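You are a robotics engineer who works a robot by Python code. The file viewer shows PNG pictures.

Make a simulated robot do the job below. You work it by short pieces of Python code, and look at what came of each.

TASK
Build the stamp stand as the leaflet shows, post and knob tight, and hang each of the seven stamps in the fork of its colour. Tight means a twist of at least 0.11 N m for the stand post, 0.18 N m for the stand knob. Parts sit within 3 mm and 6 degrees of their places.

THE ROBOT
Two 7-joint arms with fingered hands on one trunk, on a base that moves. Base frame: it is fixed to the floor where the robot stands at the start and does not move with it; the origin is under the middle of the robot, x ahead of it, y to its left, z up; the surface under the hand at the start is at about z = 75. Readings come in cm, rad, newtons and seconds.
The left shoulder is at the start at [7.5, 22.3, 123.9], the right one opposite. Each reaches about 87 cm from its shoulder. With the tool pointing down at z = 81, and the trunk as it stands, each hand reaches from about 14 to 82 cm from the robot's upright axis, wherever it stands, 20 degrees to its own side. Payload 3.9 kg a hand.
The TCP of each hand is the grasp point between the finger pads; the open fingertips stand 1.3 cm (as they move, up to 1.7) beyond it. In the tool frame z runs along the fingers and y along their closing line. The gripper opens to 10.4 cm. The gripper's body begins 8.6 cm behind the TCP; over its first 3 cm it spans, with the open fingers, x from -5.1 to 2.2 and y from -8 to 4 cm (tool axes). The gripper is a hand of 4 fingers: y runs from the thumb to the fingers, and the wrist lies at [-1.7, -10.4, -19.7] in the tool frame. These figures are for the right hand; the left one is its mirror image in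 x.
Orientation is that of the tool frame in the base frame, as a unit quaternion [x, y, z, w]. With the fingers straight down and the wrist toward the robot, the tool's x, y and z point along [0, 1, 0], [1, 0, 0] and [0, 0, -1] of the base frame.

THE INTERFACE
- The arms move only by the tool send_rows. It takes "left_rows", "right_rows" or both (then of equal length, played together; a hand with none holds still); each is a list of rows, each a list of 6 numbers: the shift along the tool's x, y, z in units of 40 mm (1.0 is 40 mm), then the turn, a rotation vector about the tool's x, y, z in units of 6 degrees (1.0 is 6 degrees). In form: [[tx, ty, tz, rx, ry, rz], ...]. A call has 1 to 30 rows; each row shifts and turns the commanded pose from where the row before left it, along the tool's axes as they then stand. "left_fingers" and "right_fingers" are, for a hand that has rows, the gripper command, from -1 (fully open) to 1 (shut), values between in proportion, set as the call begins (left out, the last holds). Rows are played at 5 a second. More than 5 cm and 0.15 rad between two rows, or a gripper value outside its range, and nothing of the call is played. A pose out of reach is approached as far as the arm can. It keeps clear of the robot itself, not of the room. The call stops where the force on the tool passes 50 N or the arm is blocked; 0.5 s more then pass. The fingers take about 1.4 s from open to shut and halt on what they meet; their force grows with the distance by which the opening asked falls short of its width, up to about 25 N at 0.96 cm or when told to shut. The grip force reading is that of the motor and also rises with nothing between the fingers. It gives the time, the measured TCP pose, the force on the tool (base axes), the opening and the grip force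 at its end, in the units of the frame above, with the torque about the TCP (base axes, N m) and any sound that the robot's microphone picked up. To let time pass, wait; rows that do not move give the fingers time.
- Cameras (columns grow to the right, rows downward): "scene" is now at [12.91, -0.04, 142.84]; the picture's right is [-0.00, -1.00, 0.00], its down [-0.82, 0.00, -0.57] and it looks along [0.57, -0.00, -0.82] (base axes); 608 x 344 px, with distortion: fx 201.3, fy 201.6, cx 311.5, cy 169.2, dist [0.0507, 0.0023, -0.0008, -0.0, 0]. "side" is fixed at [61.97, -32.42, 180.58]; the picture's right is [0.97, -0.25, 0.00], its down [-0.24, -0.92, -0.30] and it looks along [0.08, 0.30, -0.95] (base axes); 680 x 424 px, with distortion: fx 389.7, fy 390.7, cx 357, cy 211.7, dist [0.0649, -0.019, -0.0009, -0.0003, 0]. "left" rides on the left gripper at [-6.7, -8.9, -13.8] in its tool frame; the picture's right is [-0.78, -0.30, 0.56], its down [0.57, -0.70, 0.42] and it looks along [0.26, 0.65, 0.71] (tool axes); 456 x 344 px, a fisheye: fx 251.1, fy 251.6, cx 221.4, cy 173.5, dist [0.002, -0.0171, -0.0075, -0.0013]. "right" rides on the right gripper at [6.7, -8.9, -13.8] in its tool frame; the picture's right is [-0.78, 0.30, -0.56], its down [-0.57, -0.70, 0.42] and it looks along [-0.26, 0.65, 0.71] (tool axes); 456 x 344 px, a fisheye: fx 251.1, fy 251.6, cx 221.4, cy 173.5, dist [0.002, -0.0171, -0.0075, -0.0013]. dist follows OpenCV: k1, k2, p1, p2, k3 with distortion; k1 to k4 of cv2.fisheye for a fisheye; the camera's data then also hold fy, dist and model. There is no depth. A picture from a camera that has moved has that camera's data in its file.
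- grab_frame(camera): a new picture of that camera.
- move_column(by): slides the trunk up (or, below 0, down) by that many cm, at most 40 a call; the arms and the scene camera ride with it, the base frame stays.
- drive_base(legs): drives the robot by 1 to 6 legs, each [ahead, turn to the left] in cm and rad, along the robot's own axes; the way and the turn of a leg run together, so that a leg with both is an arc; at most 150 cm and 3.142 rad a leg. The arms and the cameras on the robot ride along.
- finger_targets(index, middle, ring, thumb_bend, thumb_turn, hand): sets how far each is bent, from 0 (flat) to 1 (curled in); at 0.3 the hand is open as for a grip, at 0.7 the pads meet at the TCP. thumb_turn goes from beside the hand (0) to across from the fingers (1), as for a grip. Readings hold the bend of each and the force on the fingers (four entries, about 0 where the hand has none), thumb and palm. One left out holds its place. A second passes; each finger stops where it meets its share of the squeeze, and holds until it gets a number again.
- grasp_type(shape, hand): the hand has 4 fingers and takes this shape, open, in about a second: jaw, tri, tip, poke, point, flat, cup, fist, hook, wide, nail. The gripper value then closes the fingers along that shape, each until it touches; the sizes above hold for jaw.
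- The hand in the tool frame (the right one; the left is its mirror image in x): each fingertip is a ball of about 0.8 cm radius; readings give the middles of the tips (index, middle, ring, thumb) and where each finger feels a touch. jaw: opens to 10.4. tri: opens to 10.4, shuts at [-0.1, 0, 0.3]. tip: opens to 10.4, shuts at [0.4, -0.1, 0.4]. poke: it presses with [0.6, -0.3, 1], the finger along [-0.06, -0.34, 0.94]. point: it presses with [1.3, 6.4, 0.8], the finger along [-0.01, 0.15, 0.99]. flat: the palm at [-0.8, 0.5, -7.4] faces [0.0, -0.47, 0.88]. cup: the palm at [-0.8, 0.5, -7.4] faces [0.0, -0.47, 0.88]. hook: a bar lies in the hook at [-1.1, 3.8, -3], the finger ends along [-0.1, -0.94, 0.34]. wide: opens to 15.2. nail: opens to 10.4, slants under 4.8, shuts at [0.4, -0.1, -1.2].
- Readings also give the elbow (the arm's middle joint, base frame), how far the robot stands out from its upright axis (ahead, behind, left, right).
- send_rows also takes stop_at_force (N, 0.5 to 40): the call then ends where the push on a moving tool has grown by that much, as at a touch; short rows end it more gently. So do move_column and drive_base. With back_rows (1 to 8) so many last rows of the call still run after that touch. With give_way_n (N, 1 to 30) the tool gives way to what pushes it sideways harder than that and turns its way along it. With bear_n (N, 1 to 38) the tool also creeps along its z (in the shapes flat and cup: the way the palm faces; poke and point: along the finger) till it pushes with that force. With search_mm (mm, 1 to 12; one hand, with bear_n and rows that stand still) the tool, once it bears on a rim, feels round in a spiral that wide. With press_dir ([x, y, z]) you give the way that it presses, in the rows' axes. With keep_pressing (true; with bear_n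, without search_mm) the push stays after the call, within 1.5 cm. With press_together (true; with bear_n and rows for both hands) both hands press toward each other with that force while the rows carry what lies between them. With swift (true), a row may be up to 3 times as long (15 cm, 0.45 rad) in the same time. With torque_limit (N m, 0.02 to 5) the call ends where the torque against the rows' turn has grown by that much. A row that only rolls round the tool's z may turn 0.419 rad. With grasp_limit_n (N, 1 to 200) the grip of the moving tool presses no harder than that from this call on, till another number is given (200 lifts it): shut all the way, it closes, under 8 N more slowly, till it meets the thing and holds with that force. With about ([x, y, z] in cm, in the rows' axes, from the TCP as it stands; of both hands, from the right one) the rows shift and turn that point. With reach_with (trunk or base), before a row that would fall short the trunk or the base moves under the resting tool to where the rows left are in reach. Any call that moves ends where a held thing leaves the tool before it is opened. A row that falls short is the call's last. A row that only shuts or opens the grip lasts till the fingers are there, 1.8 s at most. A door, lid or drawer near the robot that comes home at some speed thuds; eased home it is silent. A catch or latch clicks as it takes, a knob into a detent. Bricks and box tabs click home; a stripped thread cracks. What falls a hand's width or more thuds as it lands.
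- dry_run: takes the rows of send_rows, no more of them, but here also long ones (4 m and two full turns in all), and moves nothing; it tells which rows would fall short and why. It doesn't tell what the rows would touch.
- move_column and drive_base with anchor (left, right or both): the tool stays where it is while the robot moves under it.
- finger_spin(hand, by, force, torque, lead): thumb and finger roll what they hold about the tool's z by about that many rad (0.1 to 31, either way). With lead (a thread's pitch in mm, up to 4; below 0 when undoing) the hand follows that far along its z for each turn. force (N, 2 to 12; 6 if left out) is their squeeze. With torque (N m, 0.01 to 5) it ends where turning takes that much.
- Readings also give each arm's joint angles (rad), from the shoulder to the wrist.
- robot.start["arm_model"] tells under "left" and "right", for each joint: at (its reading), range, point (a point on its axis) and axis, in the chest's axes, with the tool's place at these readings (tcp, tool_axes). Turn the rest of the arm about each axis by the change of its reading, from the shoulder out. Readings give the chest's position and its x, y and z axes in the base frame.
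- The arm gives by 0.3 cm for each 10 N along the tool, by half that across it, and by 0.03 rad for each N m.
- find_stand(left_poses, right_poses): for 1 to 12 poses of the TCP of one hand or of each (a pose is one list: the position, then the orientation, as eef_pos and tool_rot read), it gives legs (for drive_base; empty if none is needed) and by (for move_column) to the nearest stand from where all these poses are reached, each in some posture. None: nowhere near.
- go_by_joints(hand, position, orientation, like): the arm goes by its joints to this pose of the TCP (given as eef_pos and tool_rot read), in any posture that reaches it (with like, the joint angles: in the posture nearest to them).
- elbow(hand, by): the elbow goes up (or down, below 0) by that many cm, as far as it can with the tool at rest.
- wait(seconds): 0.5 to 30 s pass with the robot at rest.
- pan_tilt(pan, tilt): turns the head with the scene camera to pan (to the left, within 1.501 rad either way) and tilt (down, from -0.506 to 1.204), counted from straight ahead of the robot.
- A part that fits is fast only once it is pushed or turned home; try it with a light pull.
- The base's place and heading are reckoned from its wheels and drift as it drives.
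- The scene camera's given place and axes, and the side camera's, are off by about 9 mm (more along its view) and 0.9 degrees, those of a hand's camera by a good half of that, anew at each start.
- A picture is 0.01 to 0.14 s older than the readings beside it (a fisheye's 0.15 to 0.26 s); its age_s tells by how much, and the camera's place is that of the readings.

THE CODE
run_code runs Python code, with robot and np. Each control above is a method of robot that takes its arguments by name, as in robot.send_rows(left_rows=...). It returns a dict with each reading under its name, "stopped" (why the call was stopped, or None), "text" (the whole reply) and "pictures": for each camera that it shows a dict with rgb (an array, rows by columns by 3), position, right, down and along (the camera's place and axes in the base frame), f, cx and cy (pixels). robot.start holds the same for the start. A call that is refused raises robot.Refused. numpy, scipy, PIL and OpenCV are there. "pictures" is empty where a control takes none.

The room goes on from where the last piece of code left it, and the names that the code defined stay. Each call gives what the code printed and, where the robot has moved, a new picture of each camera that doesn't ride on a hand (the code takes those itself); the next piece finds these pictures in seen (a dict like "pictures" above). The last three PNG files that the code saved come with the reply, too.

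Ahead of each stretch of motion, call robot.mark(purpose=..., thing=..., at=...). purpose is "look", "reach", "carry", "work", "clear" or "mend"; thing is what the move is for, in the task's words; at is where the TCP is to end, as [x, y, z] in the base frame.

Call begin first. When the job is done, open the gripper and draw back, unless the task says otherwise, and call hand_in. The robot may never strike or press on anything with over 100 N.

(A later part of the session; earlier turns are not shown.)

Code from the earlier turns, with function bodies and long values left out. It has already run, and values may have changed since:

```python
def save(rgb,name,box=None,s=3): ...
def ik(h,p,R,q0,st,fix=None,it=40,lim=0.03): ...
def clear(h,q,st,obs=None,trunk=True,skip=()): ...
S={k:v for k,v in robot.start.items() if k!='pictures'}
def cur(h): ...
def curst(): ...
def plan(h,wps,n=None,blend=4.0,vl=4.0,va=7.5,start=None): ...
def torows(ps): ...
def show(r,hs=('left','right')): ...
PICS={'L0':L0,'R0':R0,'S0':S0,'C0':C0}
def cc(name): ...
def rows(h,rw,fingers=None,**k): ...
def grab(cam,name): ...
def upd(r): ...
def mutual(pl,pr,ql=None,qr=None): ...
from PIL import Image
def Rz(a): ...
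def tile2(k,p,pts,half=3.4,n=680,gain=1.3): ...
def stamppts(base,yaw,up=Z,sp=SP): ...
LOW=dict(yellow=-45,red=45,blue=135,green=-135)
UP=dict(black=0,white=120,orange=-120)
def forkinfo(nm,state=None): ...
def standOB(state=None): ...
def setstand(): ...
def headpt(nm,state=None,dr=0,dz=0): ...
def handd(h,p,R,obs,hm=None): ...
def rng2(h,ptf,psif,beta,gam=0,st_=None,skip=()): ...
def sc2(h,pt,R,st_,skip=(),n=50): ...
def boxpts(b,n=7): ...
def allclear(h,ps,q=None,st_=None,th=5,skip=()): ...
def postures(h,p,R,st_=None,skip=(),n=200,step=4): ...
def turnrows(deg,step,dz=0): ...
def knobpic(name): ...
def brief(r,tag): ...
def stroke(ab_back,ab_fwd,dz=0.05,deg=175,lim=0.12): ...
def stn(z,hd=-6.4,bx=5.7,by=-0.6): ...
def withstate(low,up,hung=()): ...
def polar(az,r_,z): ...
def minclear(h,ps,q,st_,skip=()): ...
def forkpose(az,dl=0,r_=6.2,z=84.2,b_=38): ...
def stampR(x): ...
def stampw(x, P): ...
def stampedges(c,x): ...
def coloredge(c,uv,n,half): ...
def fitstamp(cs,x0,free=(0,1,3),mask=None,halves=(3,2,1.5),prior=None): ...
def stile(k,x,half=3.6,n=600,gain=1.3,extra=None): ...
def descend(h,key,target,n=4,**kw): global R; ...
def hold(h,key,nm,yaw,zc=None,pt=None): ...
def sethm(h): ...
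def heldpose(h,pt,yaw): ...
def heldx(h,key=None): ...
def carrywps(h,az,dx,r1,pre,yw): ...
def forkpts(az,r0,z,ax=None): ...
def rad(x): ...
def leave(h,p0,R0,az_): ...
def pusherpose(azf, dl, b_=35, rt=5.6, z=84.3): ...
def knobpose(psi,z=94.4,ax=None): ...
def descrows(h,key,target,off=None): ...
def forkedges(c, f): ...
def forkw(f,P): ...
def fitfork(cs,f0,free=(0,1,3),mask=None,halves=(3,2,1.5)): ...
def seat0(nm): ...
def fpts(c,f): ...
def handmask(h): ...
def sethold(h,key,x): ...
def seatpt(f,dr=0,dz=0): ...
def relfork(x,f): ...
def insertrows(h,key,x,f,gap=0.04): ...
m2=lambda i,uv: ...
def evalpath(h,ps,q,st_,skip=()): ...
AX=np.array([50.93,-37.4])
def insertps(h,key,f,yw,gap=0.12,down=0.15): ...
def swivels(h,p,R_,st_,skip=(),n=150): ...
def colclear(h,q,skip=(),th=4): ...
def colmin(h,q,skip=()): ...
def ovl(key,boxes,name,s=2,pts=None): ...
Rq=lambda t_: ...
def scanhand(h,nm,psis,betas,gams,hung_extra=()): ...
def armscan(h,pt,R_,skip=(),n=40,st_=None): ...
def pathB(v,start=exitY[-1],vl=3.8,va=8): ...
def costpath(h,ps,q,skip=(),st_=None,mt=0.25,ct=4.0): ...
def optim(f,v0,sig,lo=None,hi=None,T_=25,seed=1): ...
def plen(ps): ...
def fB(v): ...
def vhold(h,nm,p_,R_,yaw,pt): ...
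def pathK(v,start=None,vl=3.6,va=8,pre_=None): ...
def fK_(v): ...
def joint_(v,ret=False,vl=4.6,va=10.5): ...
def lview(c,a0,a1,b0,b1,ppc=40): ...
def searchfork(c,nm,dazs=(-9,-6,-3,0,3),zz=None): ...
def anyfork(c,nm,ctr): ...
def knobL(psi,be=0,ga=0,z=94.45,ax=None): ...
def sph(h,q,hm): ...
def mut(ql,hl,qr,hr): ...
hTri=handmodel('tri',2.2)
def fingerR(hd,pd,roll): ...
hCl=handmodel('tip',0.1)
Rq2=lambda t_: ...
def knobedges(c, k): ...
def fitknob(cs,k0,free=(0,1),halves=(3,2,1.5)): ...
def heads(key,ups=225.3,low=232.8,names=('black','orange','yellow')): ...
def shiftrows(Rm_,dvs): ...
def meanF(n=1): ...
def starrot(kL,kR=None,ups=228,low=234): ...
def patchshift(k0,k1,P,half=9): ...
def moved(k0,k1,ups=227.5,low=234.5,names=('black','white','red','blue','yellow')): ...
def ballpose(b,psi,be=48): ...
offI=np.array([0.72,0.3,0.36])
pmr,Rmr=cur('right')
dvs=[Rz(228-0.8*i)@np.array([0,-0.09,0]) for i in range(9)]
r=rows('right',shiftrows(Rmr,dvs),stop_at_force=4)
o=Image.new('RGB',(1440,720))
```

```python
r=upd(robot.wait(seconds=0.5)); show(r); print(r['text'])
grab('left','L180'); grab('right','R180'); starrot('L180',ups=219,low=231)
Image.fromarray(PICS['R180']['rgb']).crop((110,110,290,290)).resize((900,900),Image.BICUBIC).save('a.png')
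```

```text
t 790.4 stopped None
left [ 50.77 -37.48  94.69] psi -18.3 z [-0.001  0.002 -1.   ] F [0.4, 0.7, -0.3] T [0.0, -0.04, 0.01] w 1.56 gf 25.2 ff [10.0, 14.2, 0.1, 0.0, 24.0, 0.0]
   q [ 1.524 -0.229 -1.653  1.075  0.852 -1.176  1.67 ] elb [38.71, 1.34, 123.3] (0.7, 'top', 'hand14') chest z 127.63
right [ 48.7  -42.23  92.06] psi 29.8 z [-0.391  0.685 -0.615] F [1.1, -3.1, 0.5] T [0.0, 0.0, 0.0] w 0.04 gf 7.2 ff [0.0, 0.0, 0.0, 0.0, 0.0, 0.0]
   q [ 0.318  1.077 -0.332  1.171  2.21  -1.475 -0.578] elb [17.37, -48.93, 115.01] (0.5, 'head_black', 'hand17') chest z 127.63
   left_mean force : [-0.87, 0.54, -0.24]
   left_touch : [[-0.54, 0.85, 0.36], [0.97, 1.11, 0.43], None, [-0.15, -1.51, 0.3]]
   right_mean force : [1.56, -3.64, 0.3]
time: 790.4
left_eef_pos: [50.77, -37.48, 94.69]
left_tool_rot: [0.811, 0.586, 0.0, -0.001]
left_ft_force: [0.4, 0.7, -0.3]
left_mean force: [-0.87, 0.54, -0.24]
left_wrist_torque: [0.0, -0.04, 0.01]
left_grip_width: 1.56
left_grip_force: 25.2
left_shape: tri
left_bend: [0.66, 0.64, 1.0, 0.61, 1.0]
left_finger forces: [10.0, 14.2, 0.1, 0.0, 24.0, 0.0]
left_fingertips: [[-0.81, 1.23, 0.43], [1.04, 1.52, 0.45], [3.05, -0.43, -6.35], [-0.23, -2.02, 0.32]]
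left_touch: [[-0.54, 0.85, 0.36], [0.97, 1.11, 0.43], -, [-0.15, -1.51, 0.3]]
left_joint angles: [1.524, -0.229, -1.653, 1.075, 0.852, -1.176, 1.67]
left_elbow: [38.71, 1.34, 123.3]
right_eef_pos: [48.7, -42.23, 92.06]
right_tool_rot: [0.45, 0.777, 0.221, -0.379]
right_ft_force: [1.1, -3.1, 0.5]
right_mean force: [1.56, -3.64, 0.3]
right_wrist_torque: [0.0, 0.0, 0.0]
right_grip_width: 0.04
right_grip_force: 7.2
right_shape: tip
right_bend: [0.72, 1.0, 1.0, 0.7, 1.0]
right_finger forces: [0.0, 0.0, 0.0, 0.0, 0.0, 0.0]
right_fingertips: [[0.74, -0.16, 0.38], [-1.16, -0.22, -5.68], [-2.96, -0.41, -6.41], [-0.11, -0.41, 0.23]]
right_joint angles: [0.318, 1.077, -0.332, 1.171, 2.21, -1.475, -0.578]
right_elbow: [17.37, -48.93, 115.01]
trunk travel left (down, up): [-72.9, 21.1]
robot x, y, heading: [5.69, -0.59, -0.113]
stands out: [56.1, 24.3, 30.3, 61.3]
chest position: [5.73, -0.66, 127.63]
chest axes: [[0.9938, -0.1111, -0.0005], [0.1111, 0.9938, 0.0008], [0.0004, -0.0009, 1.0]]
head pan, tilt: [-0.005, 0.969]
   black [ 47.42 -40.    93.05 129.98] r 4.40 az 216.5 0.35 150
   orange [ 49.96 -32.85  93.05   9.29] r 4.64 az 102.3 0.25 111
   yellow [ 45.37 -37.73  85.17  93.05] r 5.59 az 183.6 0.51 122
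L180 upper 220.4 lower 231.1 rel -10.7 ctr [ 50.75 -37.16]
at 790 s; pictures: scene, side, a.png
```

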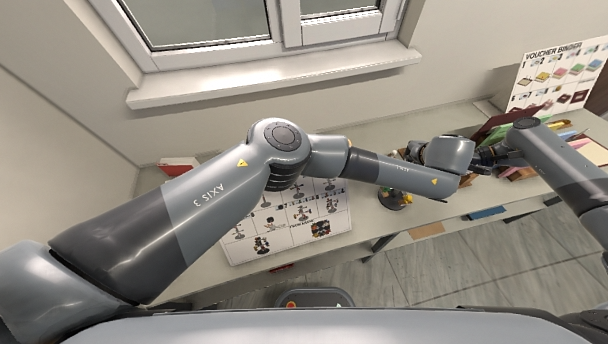

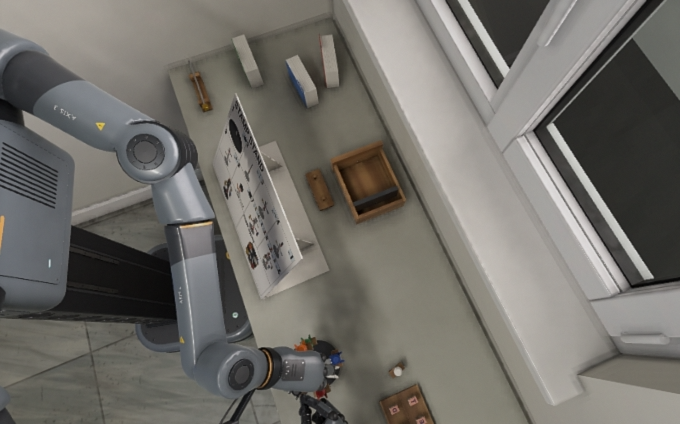

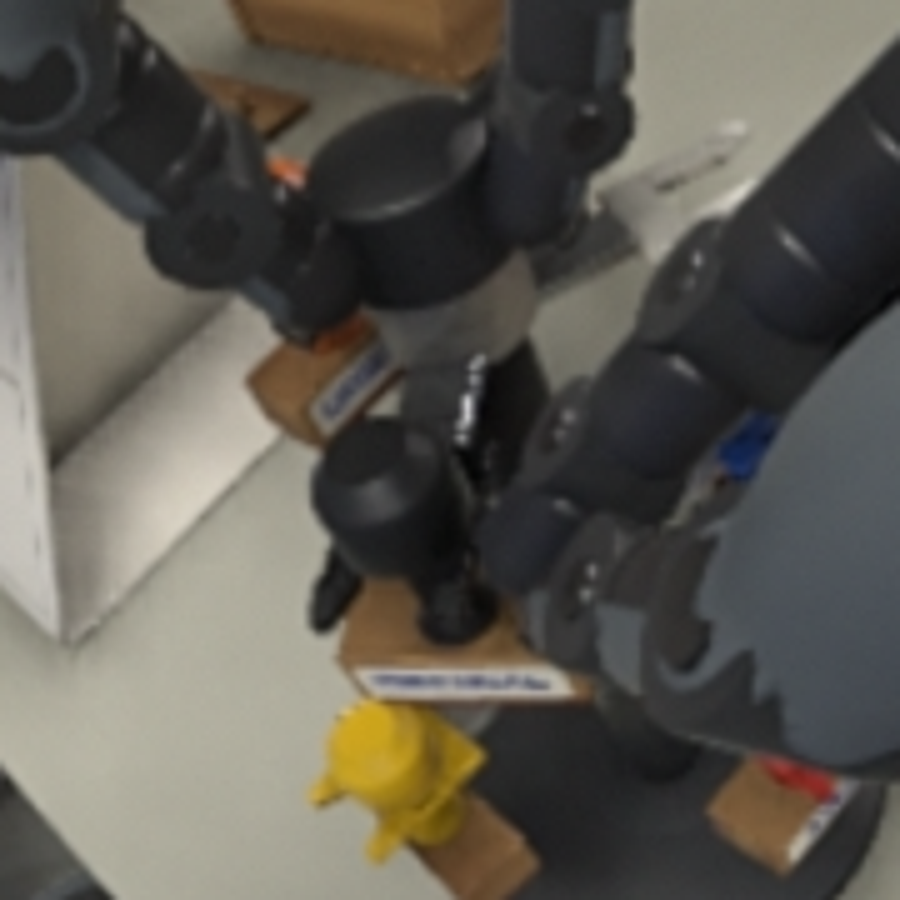

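```python
AX[:]=(50.88,-37.3); withstate(231,220.4,['red','blue','green','yellow','black','orange'])
pr0,Rr0=cur('right'); ball0=pr0+Rr0@offI; print(ball0.round(2)); azW=340.4
Cb=polar(azW,4.7,92.05)-Rz(azW)[:,1]*3.0; ql_=np.array(S['left_joint angles']); pl0,Rl0=cur('left')
for psiC in (-8,):
    ps_=plan('right',[ballpose(ball0+Rz(220)[:,1]*1.7,28,52),ballpose((52,-43.6,92.1),12,52),ballpose(Cb,psiC,52)],vl=1.5,va=6,blend=1.0)
    qq=allclear('right',ps_,None,curst(),th=3); mutual([cur('left')],ps_)
    for adv in (1.3,2.6):
        Pc=ballpose(Cb+Rz(azW+4)[:,1]*adv,psiC,52); qc,_=ik('right',*Pc,qq,curst()); ql2=ql_.copy(); o=[]
        for a in (0,-12,-24,-36):
            ql2,_=ik('left',pl0,Rz(a)@Rl0,ql2,curst()); o.append(mut(ql2,hTri,qc,hCl))
        print(o,qc.round(2))
```

```text
[ 48.6  -41.45  92.41]
right rows 9 err 0.0 margin (0.53, 6) q [-0.01  1.21 -0.24  1.57  2.25 -0.7  -0.19] elb [ 10. -51. 117.] {'head_black': (1.8, 'hand17', 0), 'fork_black': (2.1, 'hand17', 0), 'fork_white': (2.1, 'hand17', 8), 'arm_black': (2.6, 'hand17', 0), 'top': (2.7, 'hand17', 0)}
mutual (1.5, 0, 'hand14', 'hand16')
[(2.3, 'hand14', 'hand17'), (2.0, 'hand14', 'hand19'), (1.7, 'hand14', 'hand19'), (1.5, 'hand14', 'hand18')] [-0.    1.22 -0.27  1.6   2.24 -0.66 -0.16]
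[(1.6, 'hand14', 'hand19'), (1.4, 'hand14', 'hand19'), (0.8, 'hand14', 'hand18'), (0.4, 'hand14', 'hand18')] [ 0.01  1.22 -0.29  1.64  2.22 -0.62 -0.13]
at 790 s; pictures: none, as the robot has not moved
```

```python
Cb=polar(azW,4.85,92.05)-Rz(azW)[:,1]*3.0
for psiC,beC in ((-8,60),(0,58),(0,64),(6,60)):
    ps_=plan('right',[ballpose(ball0+Rz(220)[:,1]*1.7,28,53),ballpose((52,-43.6,92.1),14,(52+beC)/2),ballpose(Cb,psiC,beC)],vl=1.5,va=6,blend=1.0)
    qq=allclear('right',ps_,None,curst(),th=3)
    Pc=ballpose(Cb+Rz(azW+4)[:,1]*2.6,psiC,beC); qc,_=ik('right',*Pc,qq,curst()); ql2=ql_.copy(); o=[]
    for a in (0,-12,-24,-36):
        ql2,_=ik('left',pl0,Rz(a)@Rl0,ql2,curst()); o.append(mut(ql2,hTri,qc,hCl))
    print('  ',psiC,beC,o,qc.round(2),clear('right',qc,curst(),skip=('fork_white','arm_white')))
```

```text
right rows 9 err 0.0 margin (0.51, 5) q [ 0.01  1.12 -0.2   1.44  2.35 -0.83 -0.27] elb [ 11. -50. 114.] {'head_black': (1.9, 'hand17', 0), 'fork_black': (2.2, 'hand17', 0), 'fork_white': (2.2, 'hand17', 8), 'arm_black': (2.6, 'hand17', 0), 'top': (2.8, 'hand17', 0)}
   -8 60 [(1.9, 'hand14', 'hand19'), (1.7, 'hand14', 'hand19'), (1.4, 'hand14', 'hand18'), (1.0, 'hand14', 'hand18')] [ 0.02  1.12 -0.24  1.51  2.33 -0.75 -0.23] (1.6, 'top', 'hand19')
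right rows 7 err 0.0 margin (0.52, 6) q [ 0.13  1.09 -0.24  1.33  2.31 -0.99 -0.32] elb [ 13. -49. 114.] {'head_black': (1.9, 'hand17', 0), 'fork_white': (2.0, 'hand17', 6), 'fork_black': (2.2, 'hand17', 0), 'arm_black': (2.6, 'hand17', 0), 'top': (2.8, 'hand17', 0)}
   0 58 [(1.9, 'hand14', 'hand19'), (1.7, 'hand14', 'hand19'), (1.5, 'hand14', 'hand18'), (1.2, 'hand14', 'hand18')] [ 0.12  1.09 -0.27  1.41  2.29 -0.92 -0.28] (2.0, 'top', 'hand19')
right rows 8 err 0.0 margin (0.5, 5) q [ 0.16  1.04 -0.23  1.22  2.36 -1.09 -0.35] elb [ 14. -48. 113.] {'head_black': (1.9, 'hand17', 0), 'fork_white': (2.0, 'hand17', 7), 'fork_black': (2.1, 'hand17', 0), 'arm_black': (2.6, 'hand17', 0), 'top': (2.8, 'hand17', 0)}
   0 64 [(2.2, 'hand14', 'hand19'), (1.9, 'hand14', 'hand19'), (1.9, 'hand14', 'hand19'), (1.6, 'hand14', 'hand18')] [ 0.15  1.03 -0.25  1.3   2.35 -1.01 -0.31] (2.0, 'top', 'hand19')
right rows 7 err 0.0 margin (0.52, 6) q [ 0.24  1.04 -0.27  1.17  2.3  -1.17 -0.38] elb [ 16. -48. 114.] {'head_black': (1.9, 'hand17', 0), 'fork_white': (1.9, 'hand17', 6), 'fork_black': (2.2, 'hand17', 0), 'arm_black': (2.6, 'hand17', 0), 'top': (2.8, 'hand17', 0)}
   6 60 [(2.1, 'hand14', 'hand19'), (1.9, 'hand14', 'hand19'), (1.8, 'hand14', 'hand18'), (1.6, 'hand14', 'hand18')] [ 0.22  1.03 -0.29  1.26  2.29 -1.1  -0.34] (2.2, 'top', 'hand19')
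at 790 s; pictures: none, as the robot has not moved
```

```python
ps_=plan('right',[ballpose(ball0+Rz(220)[:,1]*1.7,28,53),ballpose((52,-43.6,92.1),14,57),ballpose(Cb,0,62)],vl=1.5,va=6,blend=1.0)
robot.mark(purpose='mend',thing='upper star: turn it to the leaflet\'s angle',at=[float(a) for a in ps_[-1][0].round(1)])
r=rows('right',torows(ps_)); show(r,('left',)); grab('left','L181'); grab('right','R181')
def starfit(key,up0,low0,ctr0=None,ups=('black','orange'),lows=('yellow','green','red','blue'),quiet=False):
    """joint fit of fork edges + stamp edges of each star: returns upper az, lower az"""
    c=cc(key); out={}
    for nm in list(ups)+list(lows):
        a=(up0+UP[nm]) if nm in UP else (low0+LOW[nm]); r_=4.37 if nm in UP else 5.33; z=93.05 if nm in UP else 85.17; best_=None
        for da in (-3,0,3):
            try: x,e,n=fitstamp([c],np.r_[polar(a+da,r_,z),a+da-90,0,0],free=(0,1,3))
            except Exception: continue
            if best_ is None or n/(e+0.25)>best_[0]: best_=(n/(e+0.25),x,e,n)
        if best_: out[nm]=best_[1]; 
        if best_ and not quiet: print('  ',nm,best_[1][:4].round(2),'r %.2f az %.1f'%rad(best_[1]),'-> star %.1f'%((rad(best_[1])[1]-(UP[nm] if nm in UP else LOW[nm]))%360),round(best_[2],2),best_[3])
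    return out
print('L181'); oL=starfit('L181',220.4,231,lows=('yellow',)); print('R181'); oR=starfit('R181',220.4,231,ups=('black',),lows=('blue','red'))
b_=searchfork(cc('R181'),'white',dazs=(-3,0,3)); print('white fork',b_[1].round(2),round(b_[2],2),b_[3],rad(b_[1]))
pmr,Rmr=PICS['R181']['tool']; print('index rel',((pmr+Rmr@offI-b_[1][:3])@Rz(b_[1][3])).round(2))
save(PICS['L181']['rgb'],'a.png',s=2); save(PICS['R181']['rgb'],'b.png',s=2)
```

```text
t 792.6 stopped None
right [ 54.14 -42.13  91.64] psi -0.1 z [ 0.002  0.884 -0.468] F [-0.2, -0.2, 0.6] T [-0.01, 0.0, -0.03] w 0.04 gf 6.6 ff [0.0, 0.0, 0.1, 0.0, 0.1, 0.0]
   q [ 0.134  1.065 -0.234  1.286  2.354 -1.037 -0.333] elb [13.26, -48.83, 113.38] (1.8, 'fork_white', 'hand17') chest z 127.59
   left_touch : [[-0.5, 0.89, 0.51], [0.98, 1.22, 0.33], None, [0.0, -1.4, 0.31]]
   right joints allow a turn about the tool's z of : [2.618, -0.698]
   tips [[0.66, 0.01, 0.31], [-1.16, -0.22, -5.68], [-2.96, -0.41, -6.41], [-0.11, -0.41, 0.23]]
t 792.6 stopped None
left [ 50.72 -37.5   94.69] psi -18.1 z [ 0.003 -0.    -1.   ] F [-1.7, -2.6, 1.0] T [0.0, -0.03, 0.06] w 1.65 gf 24.7 ff [8.9, 13.7, 0.1, 0.0, 23.8, 0.0]
   q [ 1.524 -0.23  -1.651  1.073  0.852 -1.18   1.672] elb [38.71, 1.34, 123.3] (0.8, 'top', 'hand14') chest z 127.59
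   left_touch : [[-0.5, 0.89, 0.51], [0.98, 1.22, 0.33], None, [0.0, -1.4, 0.31]]
   right joints allow a turn about the tool's z of : [2.618, -0.698]
L181
   black [ 47.48 -40.04  93.05 131.65] r 4.37 az 218.8 -> star 218.8 0.29 147
   orange [ 49.88 -32.75  93.05  11.66] r 4.66 az 102.4 -> star 222.4 0.32 149
   yellow [ 45.38 -37.47  85.17  91.22] r 5.51 az 181.8 -> star 226.8 0.46 147
R181
   black [ 47.42 -39.9   93.05 126.45] r 4.33 az 216.9 -> star 216.9 0.33 144
   blue [ 56.01 -36.57  85.17 274.76] r 5.18 az 8.1 -> star 233.1 0.17 120
   red [ 51.02 -42.56  85.17 186.45] r 5.26 az 271.5 -> star 226.5 0.55 101
white fork [ 54.93 -38.22  92.2  340.88] 0.18 41 (np.float64(4.156833393063117), np.float64(347.2649397228138))
index rel [ 0.52 -3.27 -0.15]
at 793 s; pictures: scene, side, a.png, b.png
```

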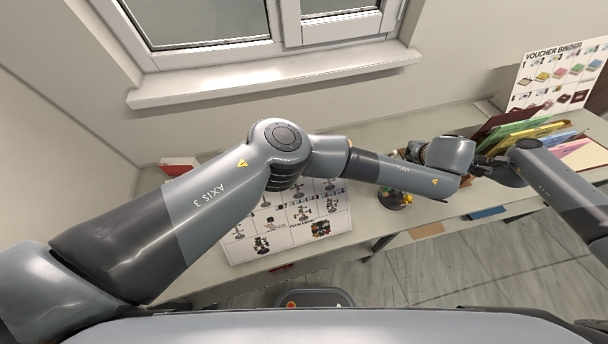

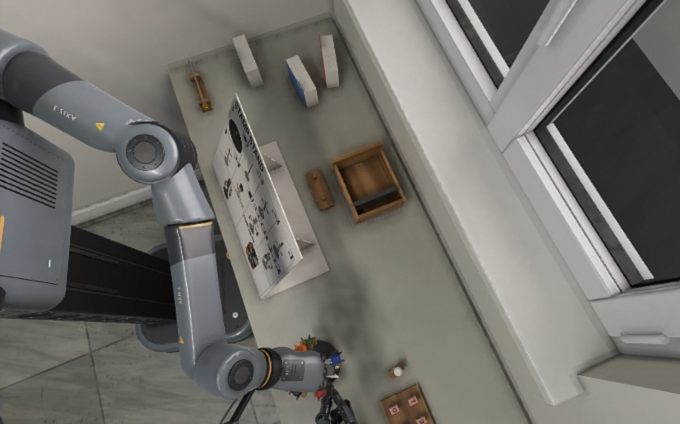

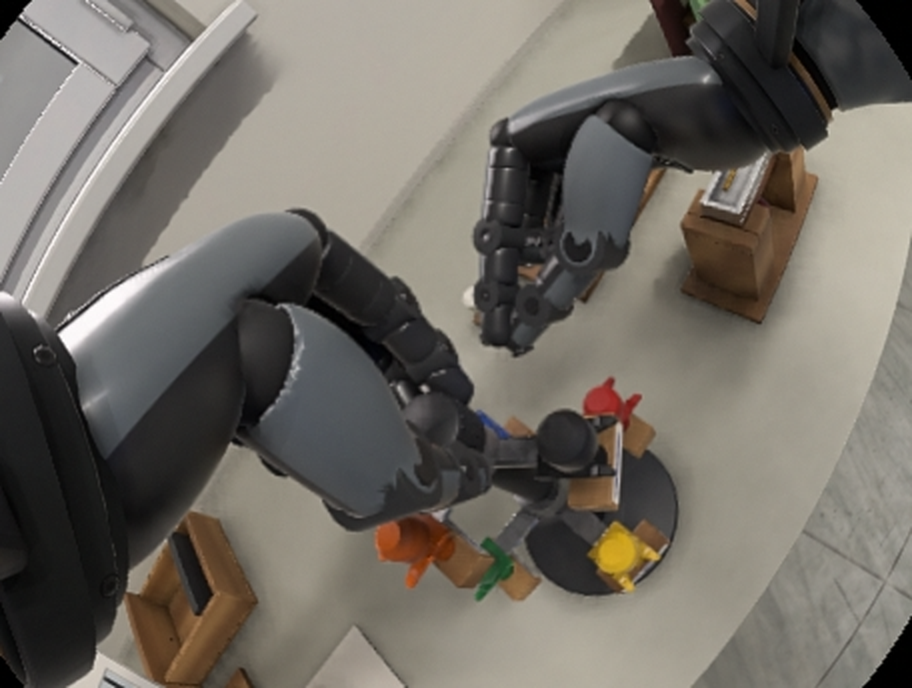

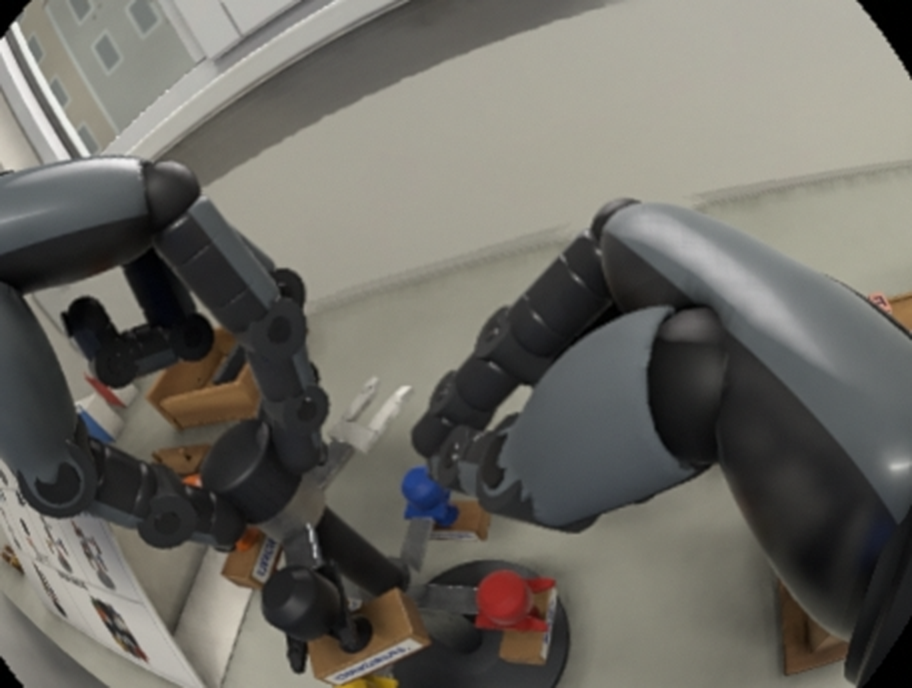

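```python
dvs=[Rz(341)@np.array(v) for v in [(-0.05,0.45,0),(-0.05,0.55,0),(0,0.35,0),(0,0.2,0)]]+[Rz(341+i)@np.array([0,0.1,0]) for i in range(7)]
r=rows('right',shiftrows(Rmr,dvs),stop_at_force=6); show(r,('left',)); grab('left','L182'); grab('right','R182')
print('L181->L182'); moved('L181','L182',ups=220.5,low=228,names=('black','orange','yellow','red'))
oL=starfit('L182',226,230,lows=('yellow',)); oR=starfit('R182',226,230,ups=('black',),lows=('blue','red'))
o=Image.new('RGB',(1440,720))
for i,k in enumerate(('L181','L182')): o.paste(Image.fromarray(PICS[k]['rgb']).crop((180,150,360,330)).resize((720,720),Image.BICUBIC),(720*i,0))
o.save('a.png'); Image.fromarray(PICS['R182']['rgb']).crop((100,160,280,340)).resize((720,720),Image.BICUBIC).save('b.png')
```

```text
t 795.2 stopped None
right [ 54.66 -40.29  91.47] psi -0.2 z [ 0.003  0.883 -0.469] F [0.5, -3.9, -1.8] T [0.0, 0.04, -0.04] w 0.04 gf 7.6 ff [0.1, 0.0, 0.0, 0.0, 0.0, 0.0]
   q [ 0.129  1.056 -0.248  1.337  2.335 -0.986 -0.307] elb [13.41, -48.77, 113.1] (0.1, 'fork_white', 'hand17') chest z 127.58
   left_touch : [[-0.43, 0.84, 0.45], [1.06, 1.2, 0.41], None, [0.15, -1.48, 0.15]]
   right joints allow a turn about the tool's z of : [2.618, -0.873]
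   tips [[0.68, -0.05, 0.37], [-1.16, -0.22, -5.68], [-2.96, -0.41, -6.41], [-0.11, -0.41, 0.23]]
t 795.2 stopped None
left [ 50.75 -37.47  94.72] psi -18.0 z [ 0.002  0.001 -1.   ] F [-0.8, 1.6, -0.2] T [-0.03, -0.02, 0.13] w 1.62 gf 24.7 ff [7.9, 15.5, 0.0, 0.0, 25.5, 0.0]
   q [ 1.524 -0.229 -1.651  1.075  0.852 -1.182  1.674] elb [38.71, 1.34, 123.3] (0.7, 'top', 'hand14') chest z 127.58
   left_touch : [[-0.43, 0.84, 0.45], [1.06, 1.2, 0.41], None, [0.15, -1.48, 0.15]]
   right joints allow a turn about the tool's z of : [2.618, -0.873]
L181->L182
   black shift [ 0.174 -0.113] radial -0.06  turn 2.6 deg
   orange shift [-0.081 -0.024] radial -0.01  turn 1.1 deg
   yellow shift [-0.025 -0.049] radial 0.03  turn 0.5 deg
   red shift [ 0.198 -0.034] radial 0.04  turn 2.1 deg
   black [ 47.75 -40.09  93.05 134.21] r 4.19 az 221.6 -> star 221.6 0.34 144
   orange [ 49.68 -32.91  93.05  14.15] r 4.55 az 105.3 -> star 225.3 0.54 106
   yellow [ 45.38 -37.57  85.17  92.38] r 5.51 az 182.8 -> star 227.8 0.36 147
   black [ 48.03 -40.54  93.05 142.34] r 4.31 az 228.7 -> star 228.7 0.33 70
   blue [ 56.32 -36.61  85.17 269.24] r 5.48 az 7.2 -> star 232.2 0.47 88
   red [ 50.91 -42.58  85.17 193.29] r 5.28 az 270.4 -> star 225.4 0.55 114
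at 795 s; pictures: scene, side, a.png, b.png
```

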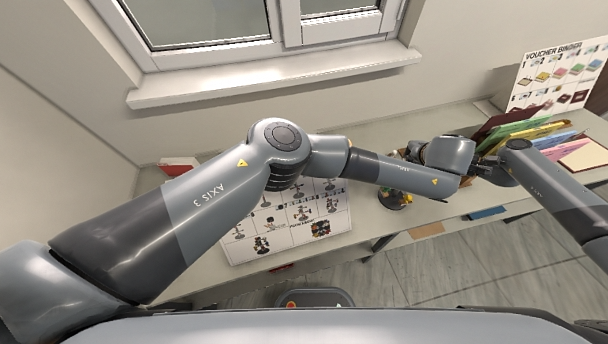

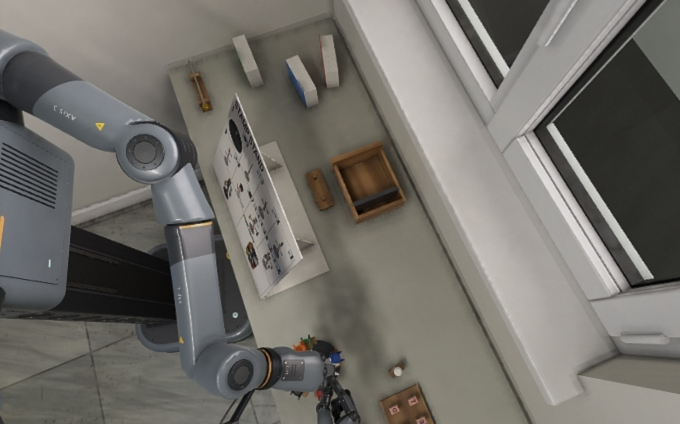

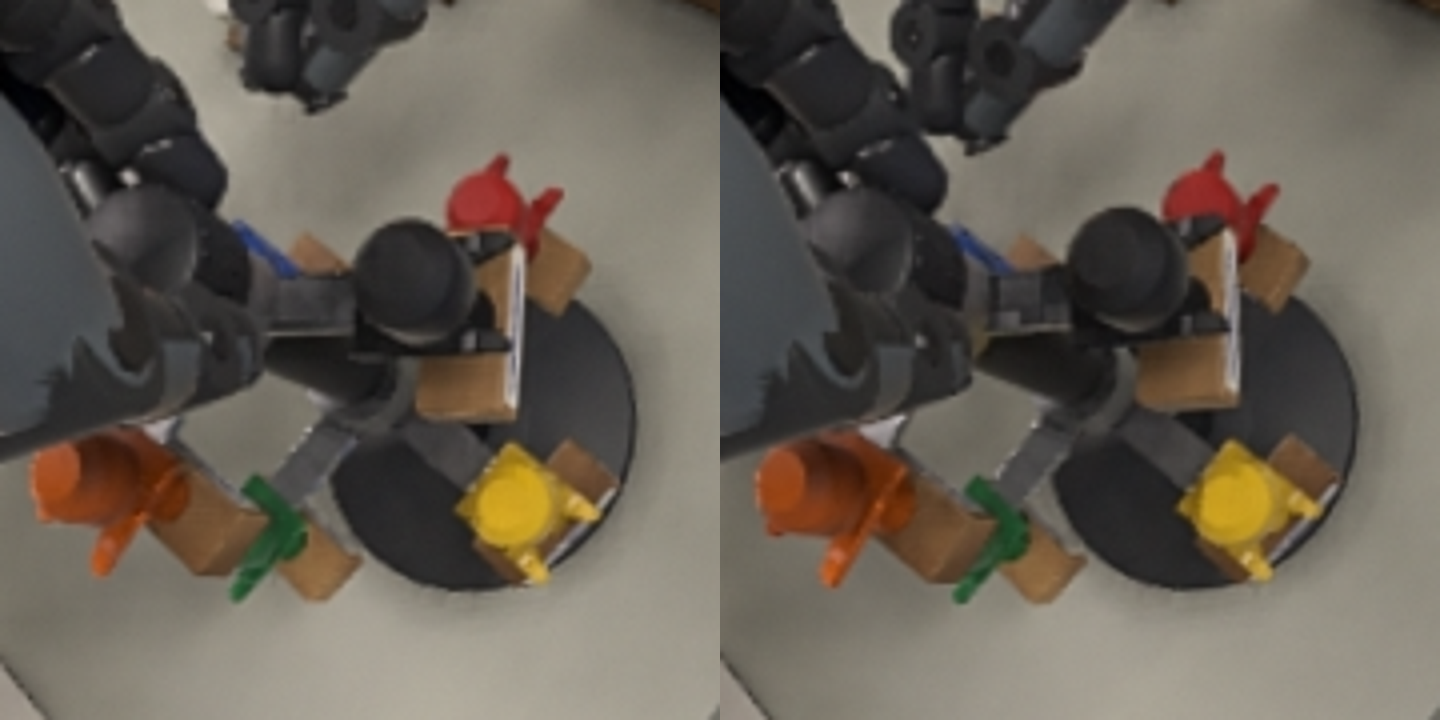

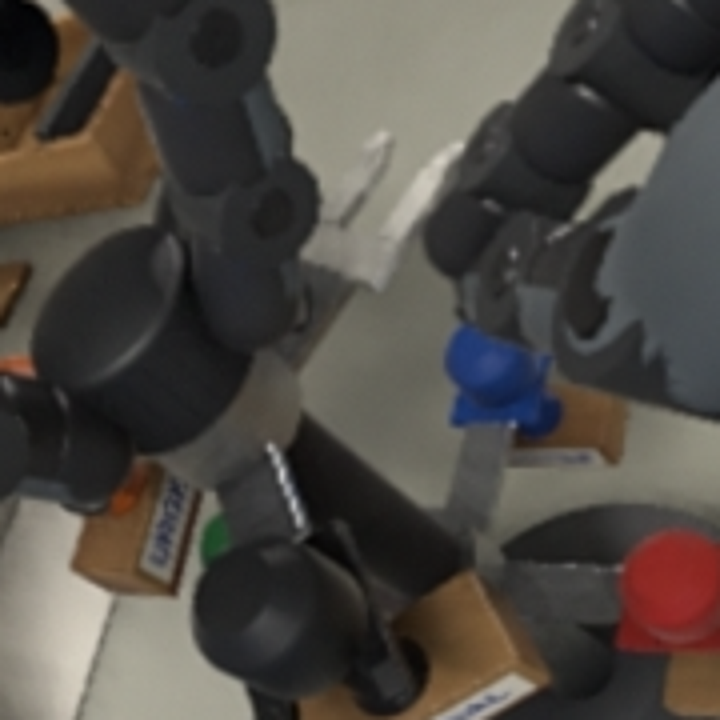

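```python
pmr,Rmr=cur('right')
r=rows('right',shiftrows(Rmr,[Rz(346+i)@np.array([0,0.1,0]) for i in range(5)]),stop_at_force=4); show(r,('left',)); grab('left','L183'); grab('right','R183')
def measure(kL,kR,up0,low0):
    oL=starfit(kL,up0,low0,lows=('yellow',),quiet=True); v=oL['black'][:2]-oL['orange'][:2]; up=np.degrees(np.arctan2(v[1],v[0]))%360-30-0.7
    print(kL,'upper(chord) %.1f'%up,'black yaw %.1f orange yaw %.1f'%(oL['black'][3]+90,oL['orange'][3]+210),'yellow',oL['yellow'][:4].round(2))
print('L182->L183'); moved('L182','L183',ups=223,low=228.5,names=('black','orange','yellow'))
measure('L181','R181',220.5,229); measure('L182','R182',223,229); measure('L183','R183',227,230)
o=Image.new('RGB',(1440,720))
for i,k in enumerate(('L181','L183')): o.paste(Image.fromarray(PICS[k]['rgb']).crop((180,150,360,330)).resize((720,720),Image.BICUBIC),(720*i,0))
o.save('a.png'); Image.fromarray(PICS['R183']['rgb']).crop((100,160,280,340)).resize((720,720),Image.BICUBIC).save('b.png')
```

```text
t 796.5 stopped None
right [ 54.86 -39.78  91.38] psi -0.3 z [ 0.005  0.882 -0.47 ] F [1.3, -4.4, -3.0] T [-0.03, 0.01, -0.03] w 0.04 gf 7.1 ff [0.0, 0.0, 0.0, 0.0, 0.0, 0.0]
   q [ 0.126  1.056 -0.253  1.354  2.328 -0.969 -0.298] elb [13.2, -48.56, 113.3] (-0.1, 'fork_white', 'hand17') chest z 127.59
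   left_touch : [[-0.52, 0.91, 0.42], [1.01, 1.19, 0.28], None, [0.23, -1.39, 0.15]]
   right joints allow a turn about the tool's z of : [2.618, -0.873]
   tips [[0.7, -0.14, 0.21], [-1.16, -0.22, -5.68], [-2.96, -0.41, -6.41], [-0.16, -0.25, 0.22]]
t 796.5 stopped None
left [ 50.83 -37.27  94.72] psi -18.0 z [ 0.002  0.001 -1.   ] F [-0.1, 1.9, -0.1] T [0.0, -0.06, 0.16] w 1.62 gf 25.1 ff [8.2, 15.1, 0.1, 0.0, 24.2, 0.0]
   q [ 1.524 -0.229 -1.651  1.075  0.852 -1.182  1.676] elb [38.71, 1.34, 123.3] (0.8, 'top', 'hand14') chest z 127.59
   left_touch : [[-0.52, 0.91, 0.42], [1.01, 1.19, 0.28], None, [0.23, -1.39, 0.15]]
   right joints allow a turn about the tool's z of : [2.618, -0.873]
L182->L183
   black shift [ 0.187 -0.145] radial -0.04  turn 3.0 deg
   orange shift [-0.149 -0.116] radial -0.08  turn 2.2 deg
   yellow shift [ 0.111 -0.213] radial -0.10  turn 2.4 deg
L181 upper(chord) 221.1 black yaw 221.7 orange yaw 221.3 yellow [ 45.36 -37.44  85.17  90.99]
L182 upper(chord) 223.6 black yaw 224.2 orange yaw 220.2 yellow [ 45.37 -37.66  85.17  92.03]
L183 upper(chord) 227.7 black yaw 228.0 orange yaw 225.4 yellow [ 45.59 -37.73  85.17  95.11]
at 797 s; pictures: scene, side, a.png, b.png
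```

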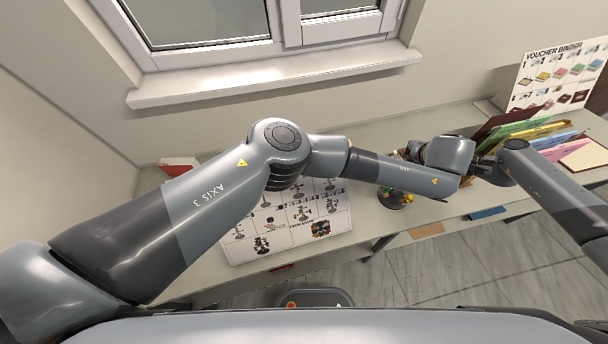

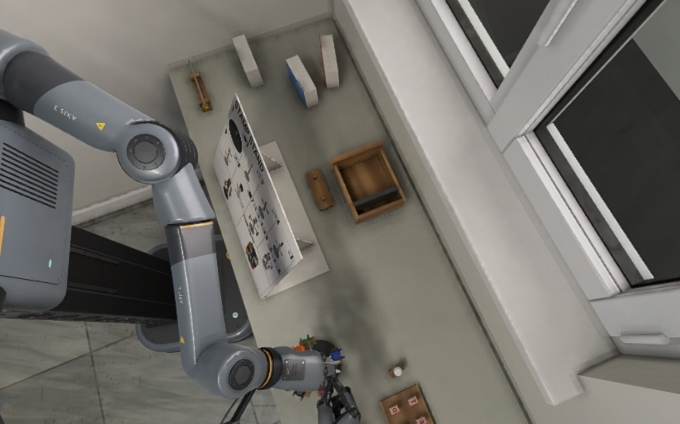

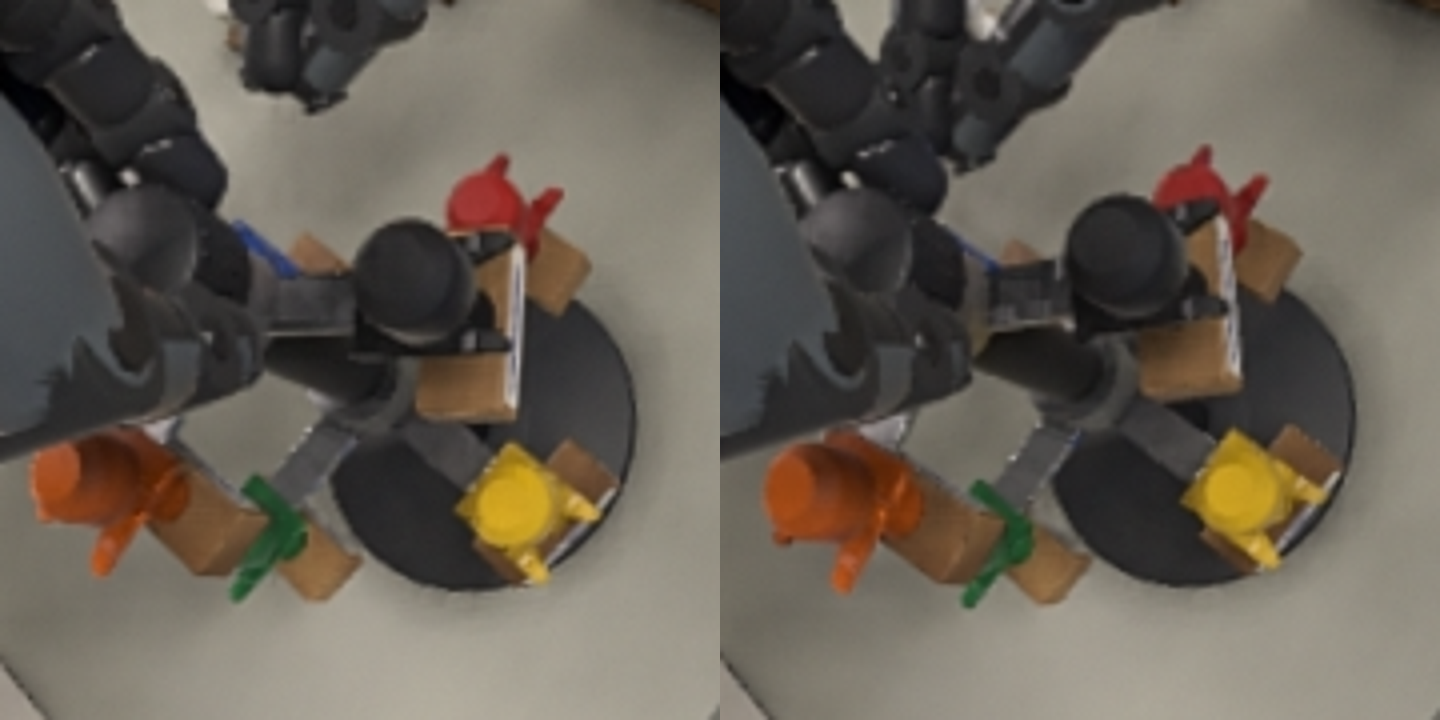

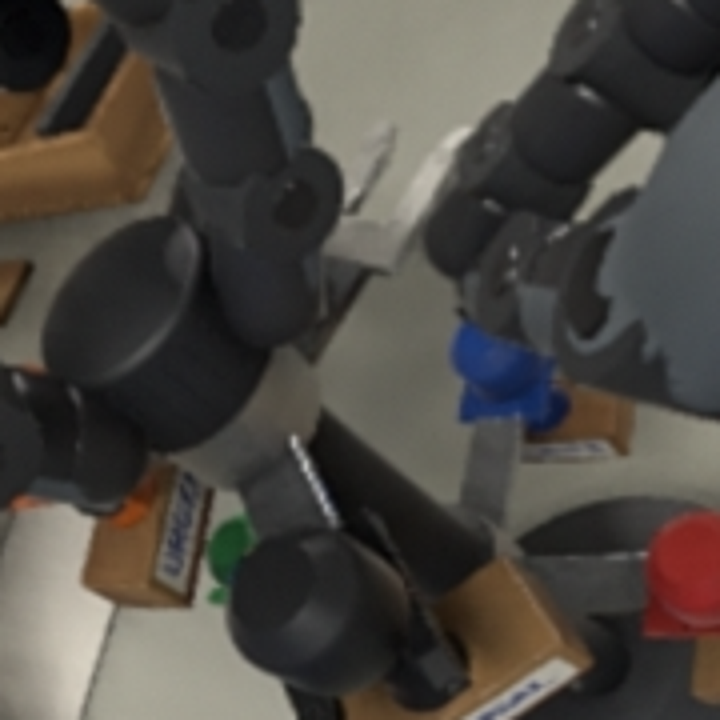

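```python
r=rows('left',[[0]*6]*3,bear_n=10,keep_pressing=True); show(r,('right',)); grab('left','L184')
pmr,Rmr=cur('right')
r=rows('right',shiftrows(Rmr,[Rz(350+i)@np.array([0,0.09,0.06]) for i in range(5)]),stop_at_force=4); show(r,('left',)); grab('left','L185'); grab('right','R185')
print('L183->L184'); moved('L183','L184',ups=227,low=232,names=('black','orange','yellow'))
print('L184->L185'); moved('L184','L185',ups=227,low=232,names=('black','orange','yellow'))
measure('L184','',228,232); measure('L185','R185',232,232)
o=Image.new('RGB',(1440,720))
for i,k in enumerate(('L184','L185')): o.paste(Image.fromarray(PICS[k]['rgb']).crop((180,150,360,330)).resize((720,720),Image.BICUBIC),(720*i,0))
o.save('a.png'); Image.fromarray(PICS['R185']['rgb']).crop((100,160,280,340)).resize((720,720),Image.BICUBIC).save('b.png')
```

```text
t 797.5 stopped None
left [ 50.92 -37.37  94.63] psi -17.8 z [ 0.006 -0.001 -1.   ] F [1.2, 0.8, 9.0] T [0.01, -0.02, 0.15] w 1.66 gf 25.4 ff [9.9, 16.3, 0.1, 0.0, 25.2, 0.1]
   q [ 1.478 -0.237 -1.616  1.058  0.798 -1.201  1.648] elb [38.37, 1.69, 122.26] (0.8, 'top', 'hand14') chest z 127.61
   left_mean force : [0.17, 1.02, 7.73]
   left_still pressing with : 10
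   left_touch : [[-0.48, 0.92, 0.36], [0.93, 1.4, 0.26], None, [0.18, -1.35, 0.21]]
   right_mean force : [1.24, -4.71, -4.35]
   left joints allow a turn about the tool's z of : [1.047, 0.0]
   tips [[-0.78, 1.36, 0.42], [1.09, 1.66, 0.32], [3.05, -0.43, -6.35], [0.08, -1.93, 0.1]]
t 797.5 stopped None
right [ 54.69 -39.68  91.35] psi -0.3 z [ 0.005  0.882 -0.47 ] F [0.8, -5.1, -4.6] T [0.01, 0.03, -0.03] w 0.04 gf 7.0 ff [0.0, 0.1, 0.1, 0.0, 0.1, 0.0]
   q [ 0.127  1.054 -0.253  1.353  2.327 -0.969 -0.298] elb [13.25, -48.79, 113.27] (-0.2, 'fork_white', 'hand17') chest z 127.61
   left_mean force : [0.17, 1.02, 7.73]
   left_still pressing with : 10
   left_touch : [[-0.48, 0.92, 0.36], [0.93, 1.4, 0.26], None, [0.18, -1.35, 0.21]]
   right_mean force : [1.24, -4.71, -4.35]
   left joints allow a turn about the tool's z of : [1.047, 0.0]
t 798.9 stopped stopped in row 5 (right hand): the force on the tool changed by as much as was asked; the commanded pose now lies on the row's line, as far along as the tool got
right [ 54.77 -39.67  91.31] psi -0.4 z [ 0.006  0.879 -0.476] F [0.8, -3.3, -1.9] T [0.0, 0.0, 0.0] w 0.04 gf 6.7 ff [0.0, 0.0, 0.1, 0.0, 0.1, 0.0]
   q [ 0.126  1.054 -0.255  1.356  2.321 -0.962 -0.293] elb [13.25, -48.79, 113.27] (-0.3, 'fork_white', 'hand17') chest z 127.61
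   left_still pressing with : 10
   left_touch : [[-0.46, 0.9, 0.3], [1.11, 1.22, 0.28], None, [0.18, -1.41, 0.21]]
   right joints allow a turn about the tool's z of : [2.618, -0.873]
   stopped in row 5 (right hand) : the force on the tool changed by as much as was asked; the commanded pose now lies on the row's line, as far along as the tool got
   tips [[0.7, -0.14, 0.21], [-1.16, -0.22, -5.68], [-2.96, -0.41, -6.41], [-0.16, -0.25, 0.22]]
t 798.9 stopped stopped in row 5 (right hand): the force on the tool changed by as much as was asked; the commanded pose now lies on the row's line, as far along as the tool got
left [ 50.96 -37.35  94.61] psi -17.8 z [ 0.006 -0.001 -1.   ] F [2.1, -0.9, 7.9] T [-0.05, -0.05, 0.08] w 1.68 gf 24.9 ff [10.7, 16.6, 0.0, 0.1, 23.9, 0.0]
   q [ 1.478 -0.239 -1.618  1.056  0.796 -1.199  1.646] elb [38.37, 1.69, 122.26] (0.7, 'top', 'hand14') chest z 127.61
   left_still pressing with : 10
   left_touch : [[-0.46, 0.9, 0.3], [1.11, 1.22, 0.28], None, [0.18, -1.41, 0.21]]
   right joints allow a turn about the tool's z of : [2.618, -0.873]
   stopped in row 5 (right hand) : the force on the tool changed by as much as was asked; the commanded pose now lies on the row's line, as far along as the tool got
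L183->L184
   black shift [ 0.132 -0.077] radial -0.03  turn 1.9 deg
   orange shift [-0.014  0.041] radial 0.04  turn 0.0 deg
   yellow shift [0.081 0.018] radial -0.08  turn -0.1 deg
L184->L185
   black shift [-0.099  0.16 ] radial -0.05  turn -2.4 deg
   orange shift [-0.076 -0.107] radial -0.08  turn 1.4 deg
   yellow shift [-0.055 -0.188] radial 0.08  turn 1.9 deg
L184 upper(chord) 226.8 black yaw 229.8 orange yaw 232.2 yellow [ 45.68 -37.84  85.17  96.94]
L185 upper(chord) 229.6 black yaw 231.9 orange yaw 230.7 yellow [ 45.76 -37.9   85.17  97.63]
at 799 s; pictures: scene, side, a.png, b.png
```

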